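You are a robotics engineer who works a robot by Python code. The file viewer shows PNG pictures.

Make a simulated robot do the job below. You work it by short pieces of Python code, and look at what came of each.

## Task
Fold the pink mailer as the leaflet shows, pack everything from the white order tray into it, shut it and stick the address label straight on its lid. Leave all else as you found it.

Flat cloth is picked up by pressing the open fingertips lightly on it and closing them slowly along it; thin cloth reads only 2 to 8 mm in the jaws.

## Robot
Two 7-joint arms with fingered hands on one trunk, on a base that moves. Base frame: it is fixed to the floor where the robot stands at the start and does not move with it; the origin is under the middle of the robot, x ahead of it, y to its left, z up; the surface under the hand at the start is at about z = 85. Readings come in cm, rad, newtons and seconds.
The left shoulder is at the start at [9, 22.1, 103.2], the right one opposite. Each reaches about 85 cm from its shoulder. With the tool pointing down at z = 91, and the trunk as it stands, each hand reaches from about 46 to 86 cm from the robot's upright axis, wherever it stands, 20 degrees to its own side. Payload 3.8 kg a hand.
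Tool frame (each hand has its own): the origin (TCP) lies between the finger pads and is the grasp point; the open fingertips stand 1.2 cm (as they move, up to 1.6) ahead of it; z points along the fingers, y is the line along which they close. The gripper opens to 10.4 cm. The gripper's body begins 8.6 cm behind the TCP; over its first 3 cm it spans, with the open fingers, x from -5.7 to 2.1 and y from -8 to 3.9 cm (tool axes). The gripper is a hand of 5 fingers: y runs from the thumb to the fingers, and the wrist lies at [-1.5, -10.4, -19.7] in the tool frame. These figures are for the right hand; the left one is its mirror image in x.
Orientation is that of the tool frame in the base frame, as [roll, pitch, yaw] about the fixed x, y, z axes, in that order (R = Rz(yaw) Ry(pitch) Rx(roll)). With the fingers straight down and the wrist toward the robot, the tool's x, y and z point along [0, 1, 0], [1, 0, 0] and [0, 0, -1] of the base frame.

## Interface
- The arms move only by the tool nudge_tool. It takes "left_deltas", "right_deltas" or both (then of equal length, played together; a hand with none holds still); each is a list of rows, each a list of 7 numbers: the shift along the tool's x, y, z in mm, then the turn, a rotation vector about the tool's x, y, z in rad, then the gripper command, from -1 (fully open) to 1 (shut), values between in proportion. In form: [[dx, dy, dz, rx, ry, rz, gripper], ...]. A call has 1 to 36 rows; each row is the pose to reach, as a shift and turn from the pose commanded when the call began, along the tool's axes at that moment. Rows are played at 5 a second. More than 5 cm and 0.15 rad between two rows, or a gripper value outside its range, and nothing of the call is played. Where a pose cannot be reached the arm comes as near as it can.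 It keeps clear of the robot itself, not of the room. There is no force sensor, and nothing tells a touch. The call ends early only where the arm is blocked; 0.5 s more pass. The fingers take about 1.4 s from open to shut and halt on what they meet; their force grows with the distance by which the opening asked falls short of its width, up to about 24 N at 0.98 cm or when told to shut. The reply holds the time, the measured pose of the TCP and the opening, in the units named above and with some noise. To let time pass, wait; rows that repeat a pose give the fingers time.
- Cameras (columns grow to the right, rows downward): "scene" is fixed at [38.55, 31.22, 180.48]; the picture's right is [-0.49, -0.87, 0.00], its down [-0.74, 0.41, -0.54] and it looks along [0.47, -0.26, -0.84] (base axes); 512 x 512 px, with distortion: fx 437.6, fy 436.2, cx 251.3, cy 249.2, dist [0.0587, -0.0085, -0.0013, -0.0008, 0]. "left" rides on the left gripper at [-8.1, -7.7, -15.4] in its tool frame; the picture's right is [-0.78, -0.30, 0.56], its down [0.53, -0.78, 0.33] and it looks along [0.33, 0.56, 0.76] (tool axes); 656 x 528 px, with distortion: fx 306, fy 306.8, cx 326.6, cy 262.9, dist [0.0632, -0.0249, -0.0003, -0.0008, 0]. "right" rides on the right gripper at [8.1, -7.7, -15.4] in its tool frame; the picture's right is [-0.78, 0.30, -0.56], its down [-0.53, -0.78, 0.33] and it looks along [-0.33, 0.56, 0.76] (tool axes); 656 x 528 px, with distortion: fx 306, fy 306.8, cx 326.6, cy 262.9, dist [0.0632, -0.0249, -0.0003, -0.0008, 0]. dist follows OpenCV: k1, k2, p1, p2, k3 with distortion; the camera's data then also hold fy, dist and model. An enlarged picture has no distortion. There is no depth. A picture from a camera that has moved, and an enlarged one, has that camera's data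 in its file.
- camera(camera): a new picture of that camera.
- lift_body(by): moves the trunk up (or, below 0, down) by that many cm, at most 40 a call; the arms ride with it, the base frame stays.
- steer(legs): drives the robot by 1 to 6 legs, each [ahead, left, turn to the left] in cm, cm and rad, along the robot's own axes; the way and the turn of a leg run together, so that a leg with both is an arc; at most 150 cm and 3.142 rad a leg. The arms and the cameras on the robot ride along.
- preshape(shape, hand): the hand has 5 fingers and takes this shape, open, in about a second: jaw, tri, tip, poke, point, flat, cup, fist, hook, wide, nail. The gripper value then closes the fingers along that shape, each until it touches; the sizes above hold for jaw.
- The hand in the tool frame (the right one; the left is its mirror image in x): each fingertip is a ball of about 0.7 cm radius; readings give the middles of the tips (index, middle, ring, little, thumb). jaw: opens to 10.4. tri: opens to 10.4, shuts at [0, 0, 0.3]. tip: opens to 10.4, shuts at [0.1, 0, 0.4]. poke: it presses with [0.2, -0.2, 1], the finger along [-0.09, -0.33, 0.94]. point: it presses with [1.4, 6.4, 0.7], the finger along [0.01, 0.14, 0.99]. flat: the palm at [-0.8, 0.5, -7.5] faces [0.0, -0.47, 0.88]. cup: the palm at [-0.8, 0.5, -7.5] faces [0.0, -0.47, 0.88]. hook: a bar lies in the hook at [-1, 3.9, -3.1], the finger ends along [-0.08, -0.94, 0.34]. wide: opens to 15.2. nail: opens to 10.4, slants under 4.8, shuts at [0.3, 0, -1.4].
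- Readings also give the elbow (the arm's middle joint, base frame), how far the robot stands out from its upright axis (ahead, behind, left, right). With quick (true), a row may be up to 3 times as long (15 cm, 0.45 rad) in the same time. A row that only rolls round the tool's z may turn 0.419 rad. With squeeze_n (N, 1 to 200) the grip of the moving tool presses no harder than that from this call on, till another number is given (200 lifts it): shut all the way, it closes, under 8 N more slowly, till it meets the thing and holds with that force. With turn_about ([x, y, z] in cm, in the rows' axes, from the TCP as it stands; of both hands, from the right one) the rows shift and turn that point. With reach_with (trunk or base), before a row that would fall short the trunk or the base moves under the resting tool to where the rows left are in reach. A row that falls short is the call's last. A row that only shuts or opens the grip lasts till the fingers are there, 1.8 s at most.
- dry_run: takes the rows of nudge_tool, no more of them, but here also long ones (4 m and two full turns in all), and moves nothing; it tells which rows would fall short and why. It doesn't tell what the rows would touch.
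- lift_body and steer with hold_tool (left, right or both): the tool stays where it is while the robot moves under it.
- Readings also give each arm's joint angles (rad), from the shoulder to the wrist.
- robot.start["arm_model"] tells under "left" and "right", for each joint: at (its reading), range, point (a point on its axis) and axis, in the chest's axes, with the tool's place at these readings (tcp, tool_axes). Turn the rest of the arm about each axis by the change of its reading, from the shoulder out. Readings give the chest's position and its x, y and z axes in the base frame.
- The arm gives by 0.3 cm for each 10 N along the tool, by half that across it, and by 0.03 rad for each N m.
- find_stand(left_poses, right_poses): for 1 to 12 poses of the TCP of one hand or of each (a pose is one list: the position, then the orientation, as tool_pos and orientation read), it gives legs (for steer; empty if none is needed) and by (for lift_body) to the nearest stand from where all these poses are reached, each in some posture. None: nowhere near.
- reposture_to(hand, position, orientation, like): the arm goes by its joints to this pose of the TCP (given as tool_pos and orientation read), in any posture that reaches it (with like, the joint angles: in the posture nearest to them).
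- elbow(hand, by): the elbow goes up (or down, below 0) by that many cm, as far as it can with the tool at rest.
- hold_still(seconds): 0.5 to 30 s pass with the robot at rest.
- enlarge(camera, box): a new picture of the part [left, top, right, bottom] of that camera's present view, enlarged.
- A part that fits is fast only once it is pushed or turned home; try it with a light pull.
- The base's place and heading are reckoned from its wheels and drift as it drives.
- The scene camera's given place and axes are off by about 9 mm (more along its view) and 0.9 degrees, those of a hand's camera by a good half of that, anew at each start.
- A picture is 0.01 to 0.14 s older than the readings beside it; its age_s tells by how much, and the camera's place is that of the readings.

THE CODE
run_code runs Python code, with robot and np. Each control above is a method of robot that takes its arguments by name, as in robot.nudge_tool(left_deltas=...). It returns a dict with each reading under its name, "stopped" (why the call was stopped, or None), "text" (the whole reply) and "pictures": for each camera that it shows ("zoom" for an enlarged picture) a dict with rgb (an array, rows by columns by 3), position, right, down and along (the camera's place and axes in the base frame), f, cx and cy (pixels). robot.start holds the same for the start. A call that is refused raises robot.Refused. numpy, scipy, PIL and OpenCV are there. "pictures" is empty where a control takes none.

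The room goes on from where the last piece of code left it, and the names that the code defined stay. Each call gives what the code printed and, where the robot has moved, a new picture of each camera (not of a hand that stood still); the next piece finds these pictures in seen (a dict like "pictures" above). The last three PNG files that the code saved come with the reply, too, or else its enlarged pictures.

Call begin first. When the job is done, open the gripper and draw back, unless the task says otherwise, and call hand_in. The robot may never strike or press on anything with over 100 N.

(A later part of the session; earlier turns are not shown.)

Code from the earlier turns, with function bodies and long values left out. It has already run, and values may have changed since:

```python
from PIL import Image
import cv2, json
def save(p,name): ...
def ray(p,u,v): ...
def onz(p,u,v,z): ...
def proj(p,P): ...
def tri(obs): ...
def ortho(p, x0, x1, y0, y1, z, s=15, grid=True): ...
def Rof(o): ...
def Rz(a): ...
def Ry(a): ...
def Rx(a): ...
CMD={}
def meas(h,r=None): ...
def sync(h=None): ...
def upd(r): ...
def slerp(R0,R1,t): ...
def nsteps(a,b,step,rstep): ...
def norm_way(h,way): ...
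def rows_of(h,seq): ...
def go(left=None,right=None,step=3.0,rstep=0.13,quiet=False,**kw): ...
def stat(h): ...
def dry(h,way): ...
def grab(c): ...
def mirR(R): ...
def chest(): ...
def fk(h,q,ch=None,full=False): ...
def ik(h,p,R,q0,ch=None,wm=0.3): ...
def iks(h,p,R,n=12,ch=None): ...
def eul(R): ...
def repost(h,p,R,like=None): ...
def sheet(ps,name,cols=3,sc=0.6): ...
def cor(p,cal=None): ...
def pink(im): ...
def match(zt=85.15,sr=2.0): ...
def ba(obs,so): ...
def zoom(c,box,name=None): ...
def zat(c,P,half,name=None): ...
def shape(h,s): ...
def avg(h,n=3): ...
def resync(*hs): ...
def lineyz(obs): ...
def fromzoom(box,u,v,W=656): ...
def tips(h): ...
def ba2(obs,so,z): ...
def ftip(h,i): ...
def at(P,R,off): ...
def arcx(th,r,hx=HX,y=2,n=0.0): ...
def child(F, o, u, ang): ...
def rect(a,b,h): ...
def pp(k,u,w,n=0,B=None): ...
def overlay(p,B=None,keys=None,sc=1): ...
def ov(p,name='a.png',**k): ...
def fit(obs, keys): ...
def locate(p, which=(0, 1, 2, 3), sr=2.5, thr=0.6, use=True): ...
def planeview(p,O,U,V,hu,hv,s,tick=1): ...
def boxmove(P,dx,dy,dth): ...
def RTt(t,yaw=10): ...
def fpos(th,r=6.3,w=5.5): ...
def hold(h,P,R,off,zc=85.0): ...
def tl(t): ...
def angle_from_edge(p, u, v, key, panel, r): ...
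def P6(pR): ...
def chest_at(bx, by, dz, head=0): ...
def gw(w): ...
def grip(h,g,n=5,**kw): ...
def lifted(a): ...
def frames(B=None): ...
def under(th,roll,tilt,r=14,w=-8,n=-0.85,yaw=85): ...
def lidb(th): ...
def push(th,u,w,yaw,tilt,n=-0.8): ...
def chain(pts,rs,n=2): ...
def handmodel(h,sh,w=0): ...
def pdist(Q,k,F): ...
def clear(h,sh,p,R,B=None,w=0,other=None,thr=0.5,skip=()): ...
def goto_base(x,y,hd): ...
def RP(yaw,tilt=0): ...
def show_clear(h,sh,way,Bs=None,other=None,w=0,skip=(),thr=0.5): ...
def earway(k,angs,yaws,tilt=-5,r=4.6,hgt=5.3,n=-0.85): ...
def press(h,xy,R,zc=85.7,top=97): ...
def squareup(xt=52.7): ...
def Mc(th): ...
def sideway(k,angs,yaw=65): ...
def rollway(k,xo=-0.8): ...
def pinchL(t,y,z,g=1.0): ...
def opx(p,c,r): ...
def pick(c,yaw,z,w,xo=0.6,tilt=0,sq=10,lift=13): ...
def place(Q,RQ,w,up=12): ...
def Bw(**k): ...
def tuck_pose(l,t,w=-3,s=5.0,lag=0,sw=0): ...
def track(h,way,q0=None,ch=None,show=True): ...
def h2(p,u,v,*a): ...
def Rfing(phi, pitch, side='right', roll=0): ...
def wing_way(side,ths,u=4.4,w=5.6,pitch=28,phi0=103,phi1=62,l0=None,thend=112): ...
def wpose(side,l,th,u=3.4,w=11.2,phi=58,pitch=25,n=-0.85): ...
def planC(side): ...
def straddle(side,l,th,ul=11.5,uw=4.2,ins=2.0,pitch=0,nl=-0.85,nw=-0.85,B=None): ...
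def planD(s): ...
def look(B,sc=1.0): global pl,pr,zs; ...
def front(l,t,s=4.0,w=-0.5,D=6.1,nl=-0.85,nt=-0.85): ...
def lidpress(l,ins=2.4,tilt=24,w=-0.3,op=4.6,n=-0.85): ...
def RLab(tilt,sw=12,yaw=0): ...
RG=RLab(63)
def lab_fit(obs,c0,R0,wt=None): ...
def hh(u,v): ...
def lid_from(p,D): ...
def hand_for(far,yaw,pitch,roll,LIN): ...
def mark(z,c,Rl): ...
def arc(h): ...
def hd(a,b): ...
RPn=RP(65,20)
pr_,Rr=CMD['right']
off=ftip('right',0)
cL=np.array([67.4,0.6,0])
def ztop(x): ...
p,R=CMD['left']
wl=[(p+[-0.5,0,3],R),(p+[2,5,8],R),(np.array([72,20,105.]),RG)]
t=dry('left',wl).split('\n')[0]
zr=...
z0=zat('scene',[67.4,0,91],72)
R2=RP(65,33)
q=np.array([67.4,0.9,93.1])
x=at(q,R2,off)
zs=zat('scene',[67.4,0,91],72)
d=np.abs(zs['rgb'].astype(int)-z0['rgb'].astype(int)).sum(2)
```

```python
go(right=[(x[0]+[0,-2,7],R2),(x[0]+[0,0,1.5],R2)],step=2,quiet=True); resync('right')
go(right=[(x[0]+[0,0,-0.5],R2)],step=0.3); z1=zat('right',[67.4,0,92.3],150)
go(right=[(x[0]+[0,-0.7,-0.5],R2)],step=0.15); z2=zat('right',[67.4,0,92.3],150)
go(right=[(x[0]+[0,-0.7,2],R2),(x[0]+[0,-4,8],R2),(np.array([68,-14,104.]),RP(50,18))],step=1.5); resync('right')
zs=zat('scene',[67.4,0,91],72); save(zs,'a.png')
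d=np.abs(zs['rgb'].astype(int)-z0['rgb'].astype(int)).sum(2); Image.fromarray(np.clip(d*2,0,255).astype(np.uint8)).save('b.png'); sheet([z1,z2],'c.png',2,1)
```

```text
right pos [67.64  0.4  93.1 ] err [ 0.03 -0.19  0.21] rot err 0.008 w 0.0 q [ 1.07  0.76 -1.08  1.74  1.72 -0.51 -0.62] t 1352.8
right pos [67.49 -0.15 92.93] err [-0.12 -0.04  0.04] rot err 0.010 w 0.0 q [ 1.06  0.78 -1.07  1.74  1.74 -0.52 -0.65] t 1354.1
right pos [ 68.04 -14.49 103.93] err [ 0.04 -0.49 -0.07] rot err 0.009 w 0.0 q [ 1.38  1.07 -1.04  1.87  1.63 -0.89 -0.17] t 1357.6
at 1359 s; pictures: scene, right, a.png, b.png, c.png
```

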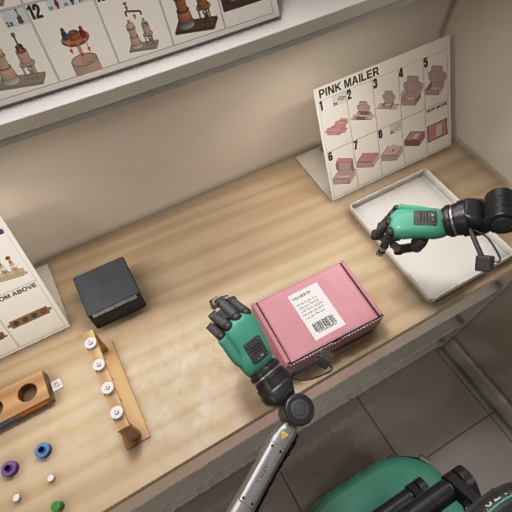

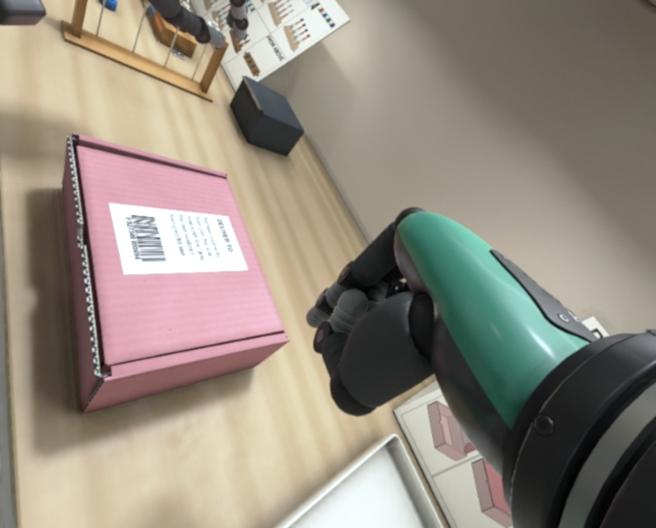

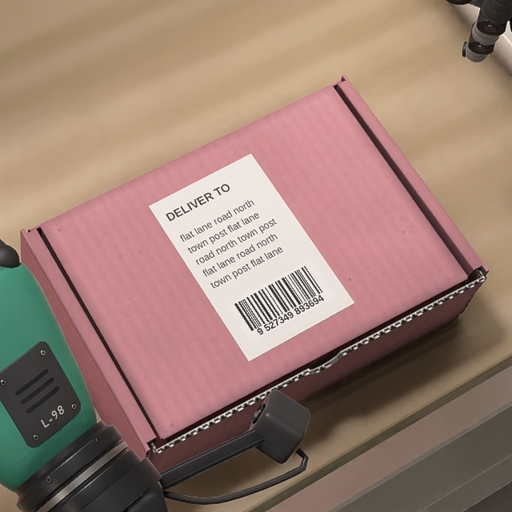

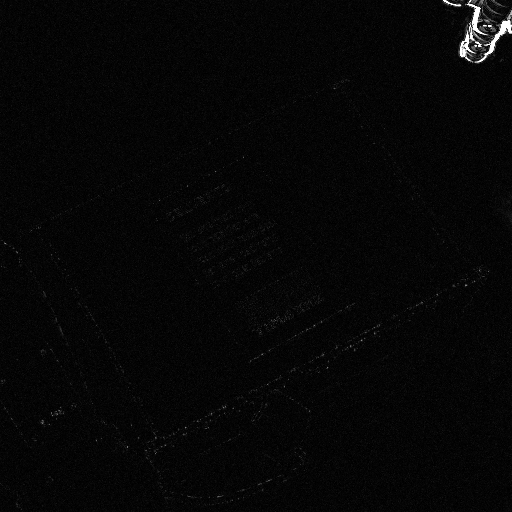

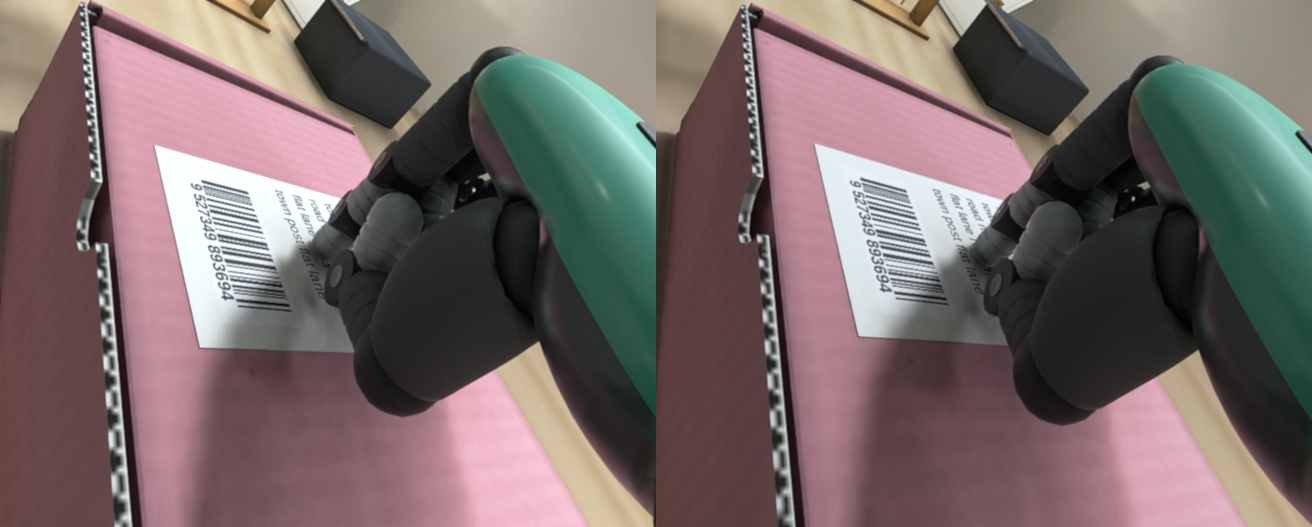

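```python
wl=[(np.array([70,26,112.]),RP(-10,30))]; wr=[(np.array([66,-22,112.]),RP(30,20))]
tl,tr=dry('left',wl).split('\n')[0],dry('right',wr).split('\n')[0]; print(tl,tr)
if 'every' in tl and 'every' in tr:
    go(left=wl,right=wr,step=2)
    shape('left','jaw'); shape('right','jaw'); go(left=[(None,None,-1)],right=[(None,None,-1)],quiet=True,squeeze_n=200)
    goto_base(-8,0,0); resync('left','right'); stat('left'); stat('right')
    upd(robot.hold_still(seconds=20))
    ps=grab('scene'); s0=robot.start['pictures']['scene']['rgb']
    sheet([s0,ps['rgb'],np.clip(np.abs(ps['rgb'].astype(int)-s0.astype(int))*2,0,255).astype(np.uint8)],'a.png',3,1.2)
    zs=zat('scene',[67.4,0,91],72); Image.fromarray(cv2.resize(zs['rgb'],None,fx=2,fy=2,interpolation=cv2.INTER_CUBIC)).save('b.png')
    Image.fromarray(ortho(cor(zs),56,79,-15,15,92.3,s=30)).save('c.png')
```

```text
every row is in reach every row is in reach
left pos [ 69.94  25.99 112.32] err [-0.06 -0.01  0.32] rot err 0.006 w 1.03 q [ 1.33  1.34 -0.88  2.1   0.98 -0.91  0.71] t 1360.8
right pos [ 65.72 -21.72 111.77] err [-0.28  0.28 -0.23] rot err 0.007 w 0.0 q [ 1.47  1.3  -0.94  2.05  1.47 -0.97  0.25] t 1360.8
left jaw 9.76 [[-0.59, 5.62, 0.41], [1.15, 5.68, 0.39], [2.71, 5.23, 0.22], [4.29, 4.78, -1.3], [-0.03, -5.91, 0.24]] None
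right jaw 9.21 [[0.62, 5.78, 0.34], [-1.05, 5.24, 0.44], [-2.72, 5.11, 0.32], [-4.32, 4.67, -1.42], [0.04, -5.68, 0.2]] None
[-8.46, 0.61, -0.012] None
left pos [ 48.78  25.73 112.29] err [-0.    0.01  0.  ] rot err 0.000 w 9.89 q [ 1.33  1.34 -0.88  2.1   0.98 -0.92  0.71] t 1367.0
right pos [ 44.08 -22.08 111.84] err [-0.  0.  0.] rot err 0.000 w 10.38 q [ 1.47  1.3  -0.94  2.04  1.47 -0.98  0.24] t 1367.0
at 1387 s; pictures: scene, right, left, a.png, b.png, c.png
```

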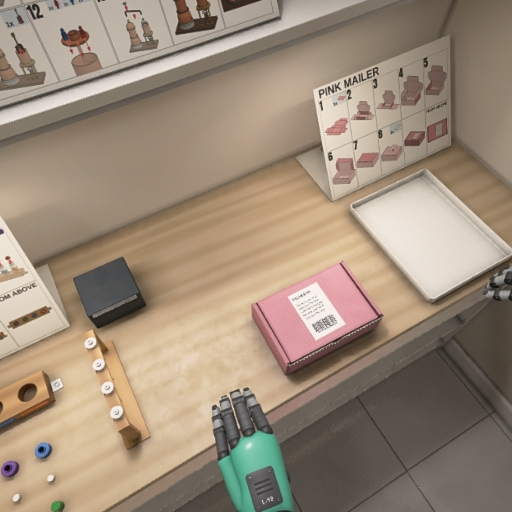

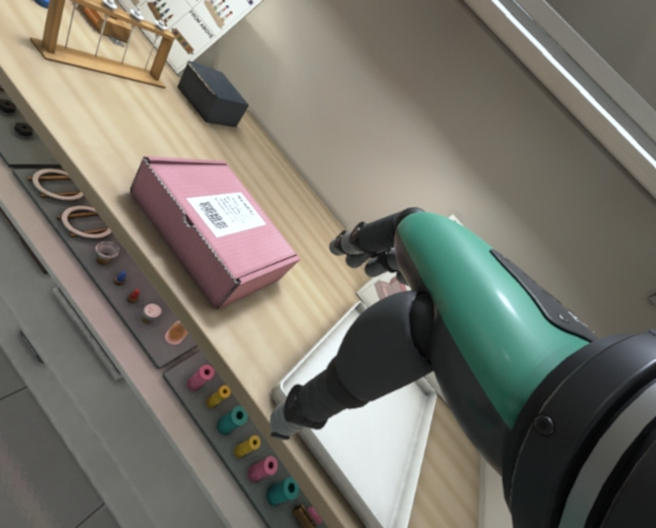

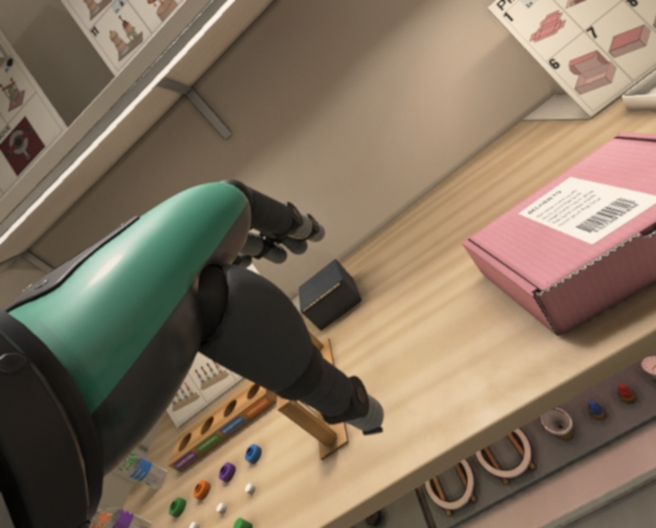

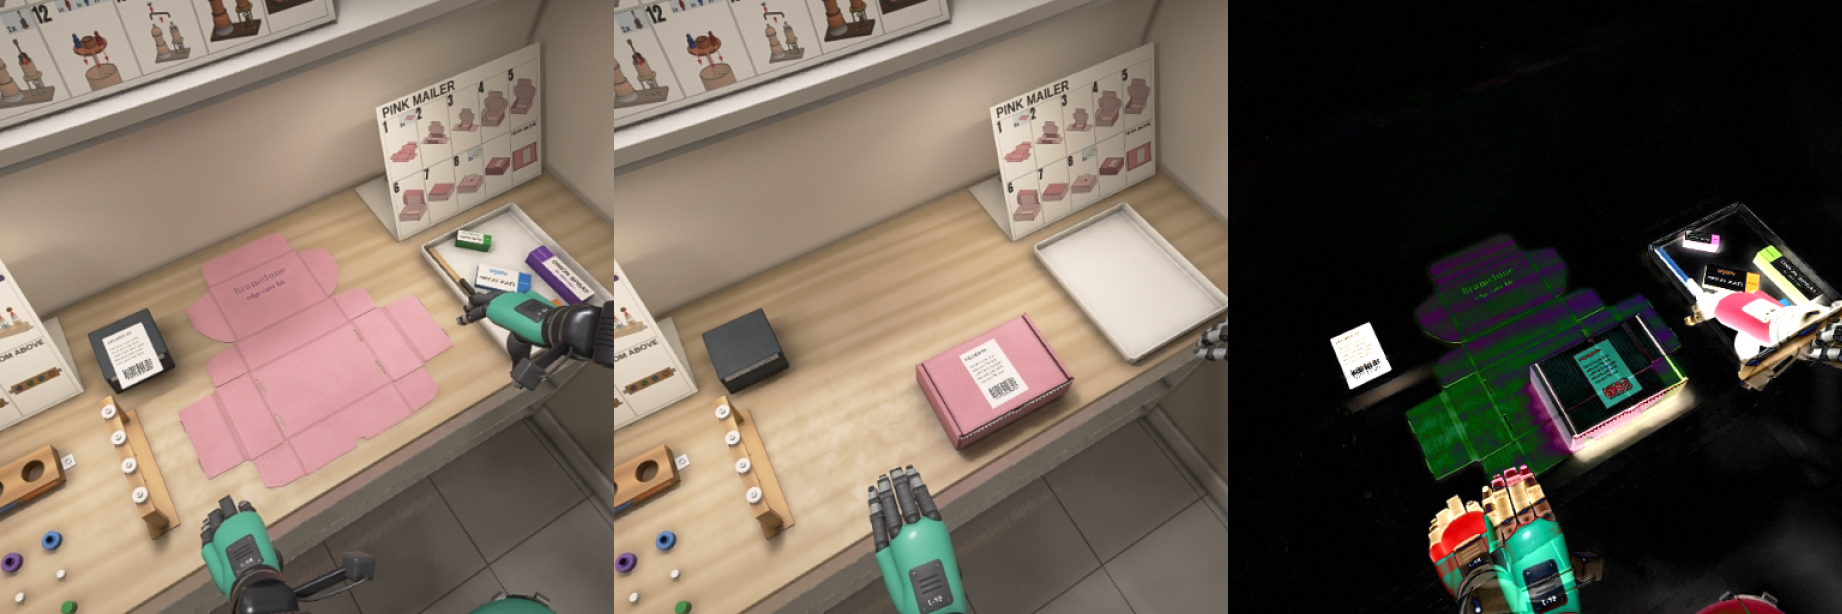

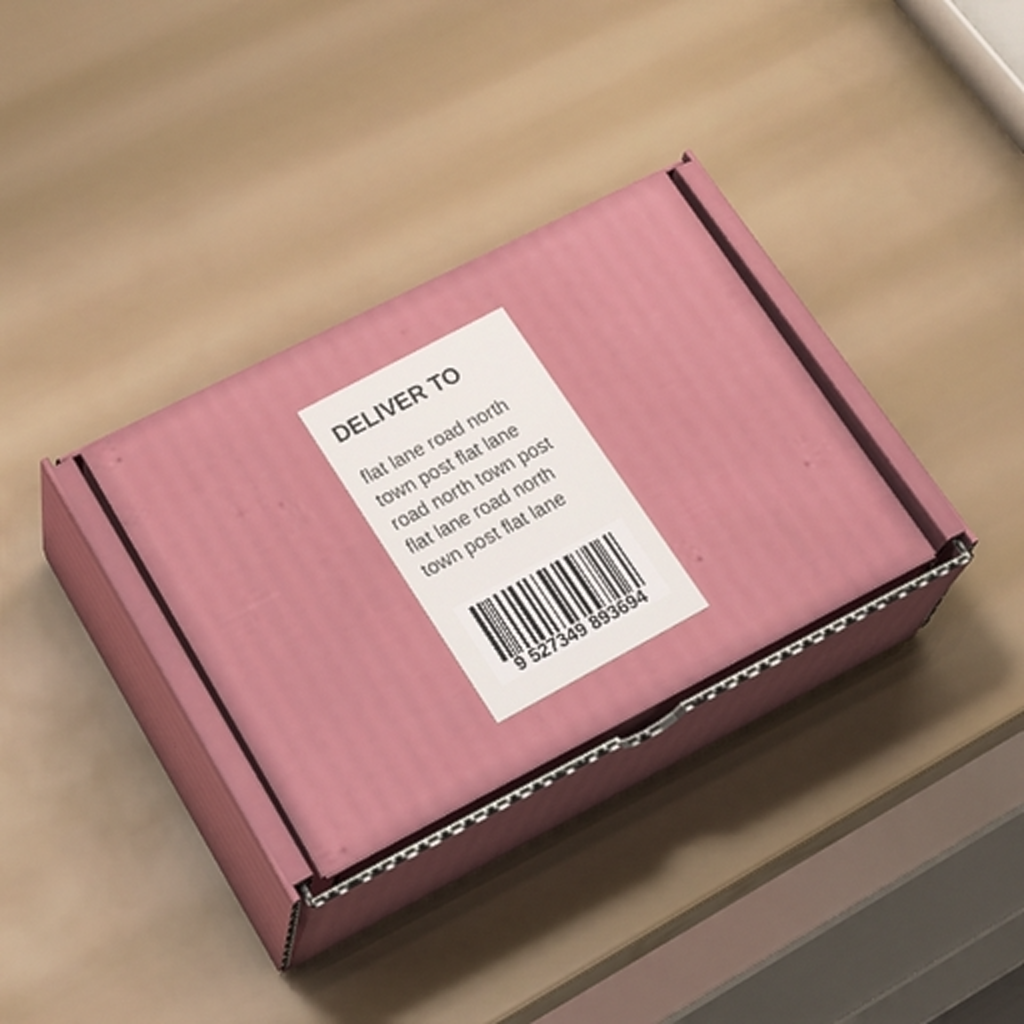

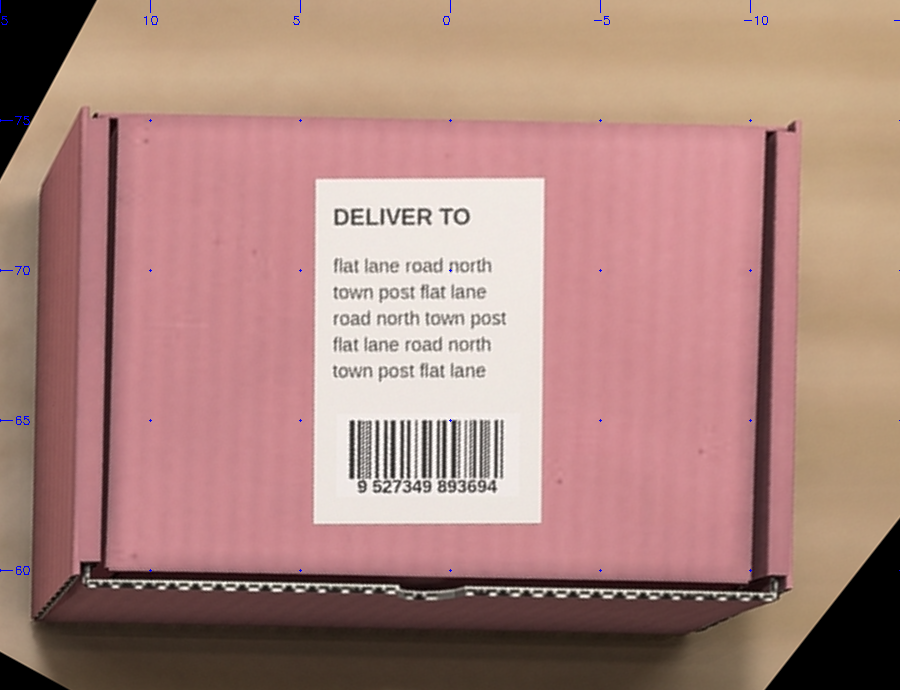

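Request:
hand_in()

```text
Handed in.
```

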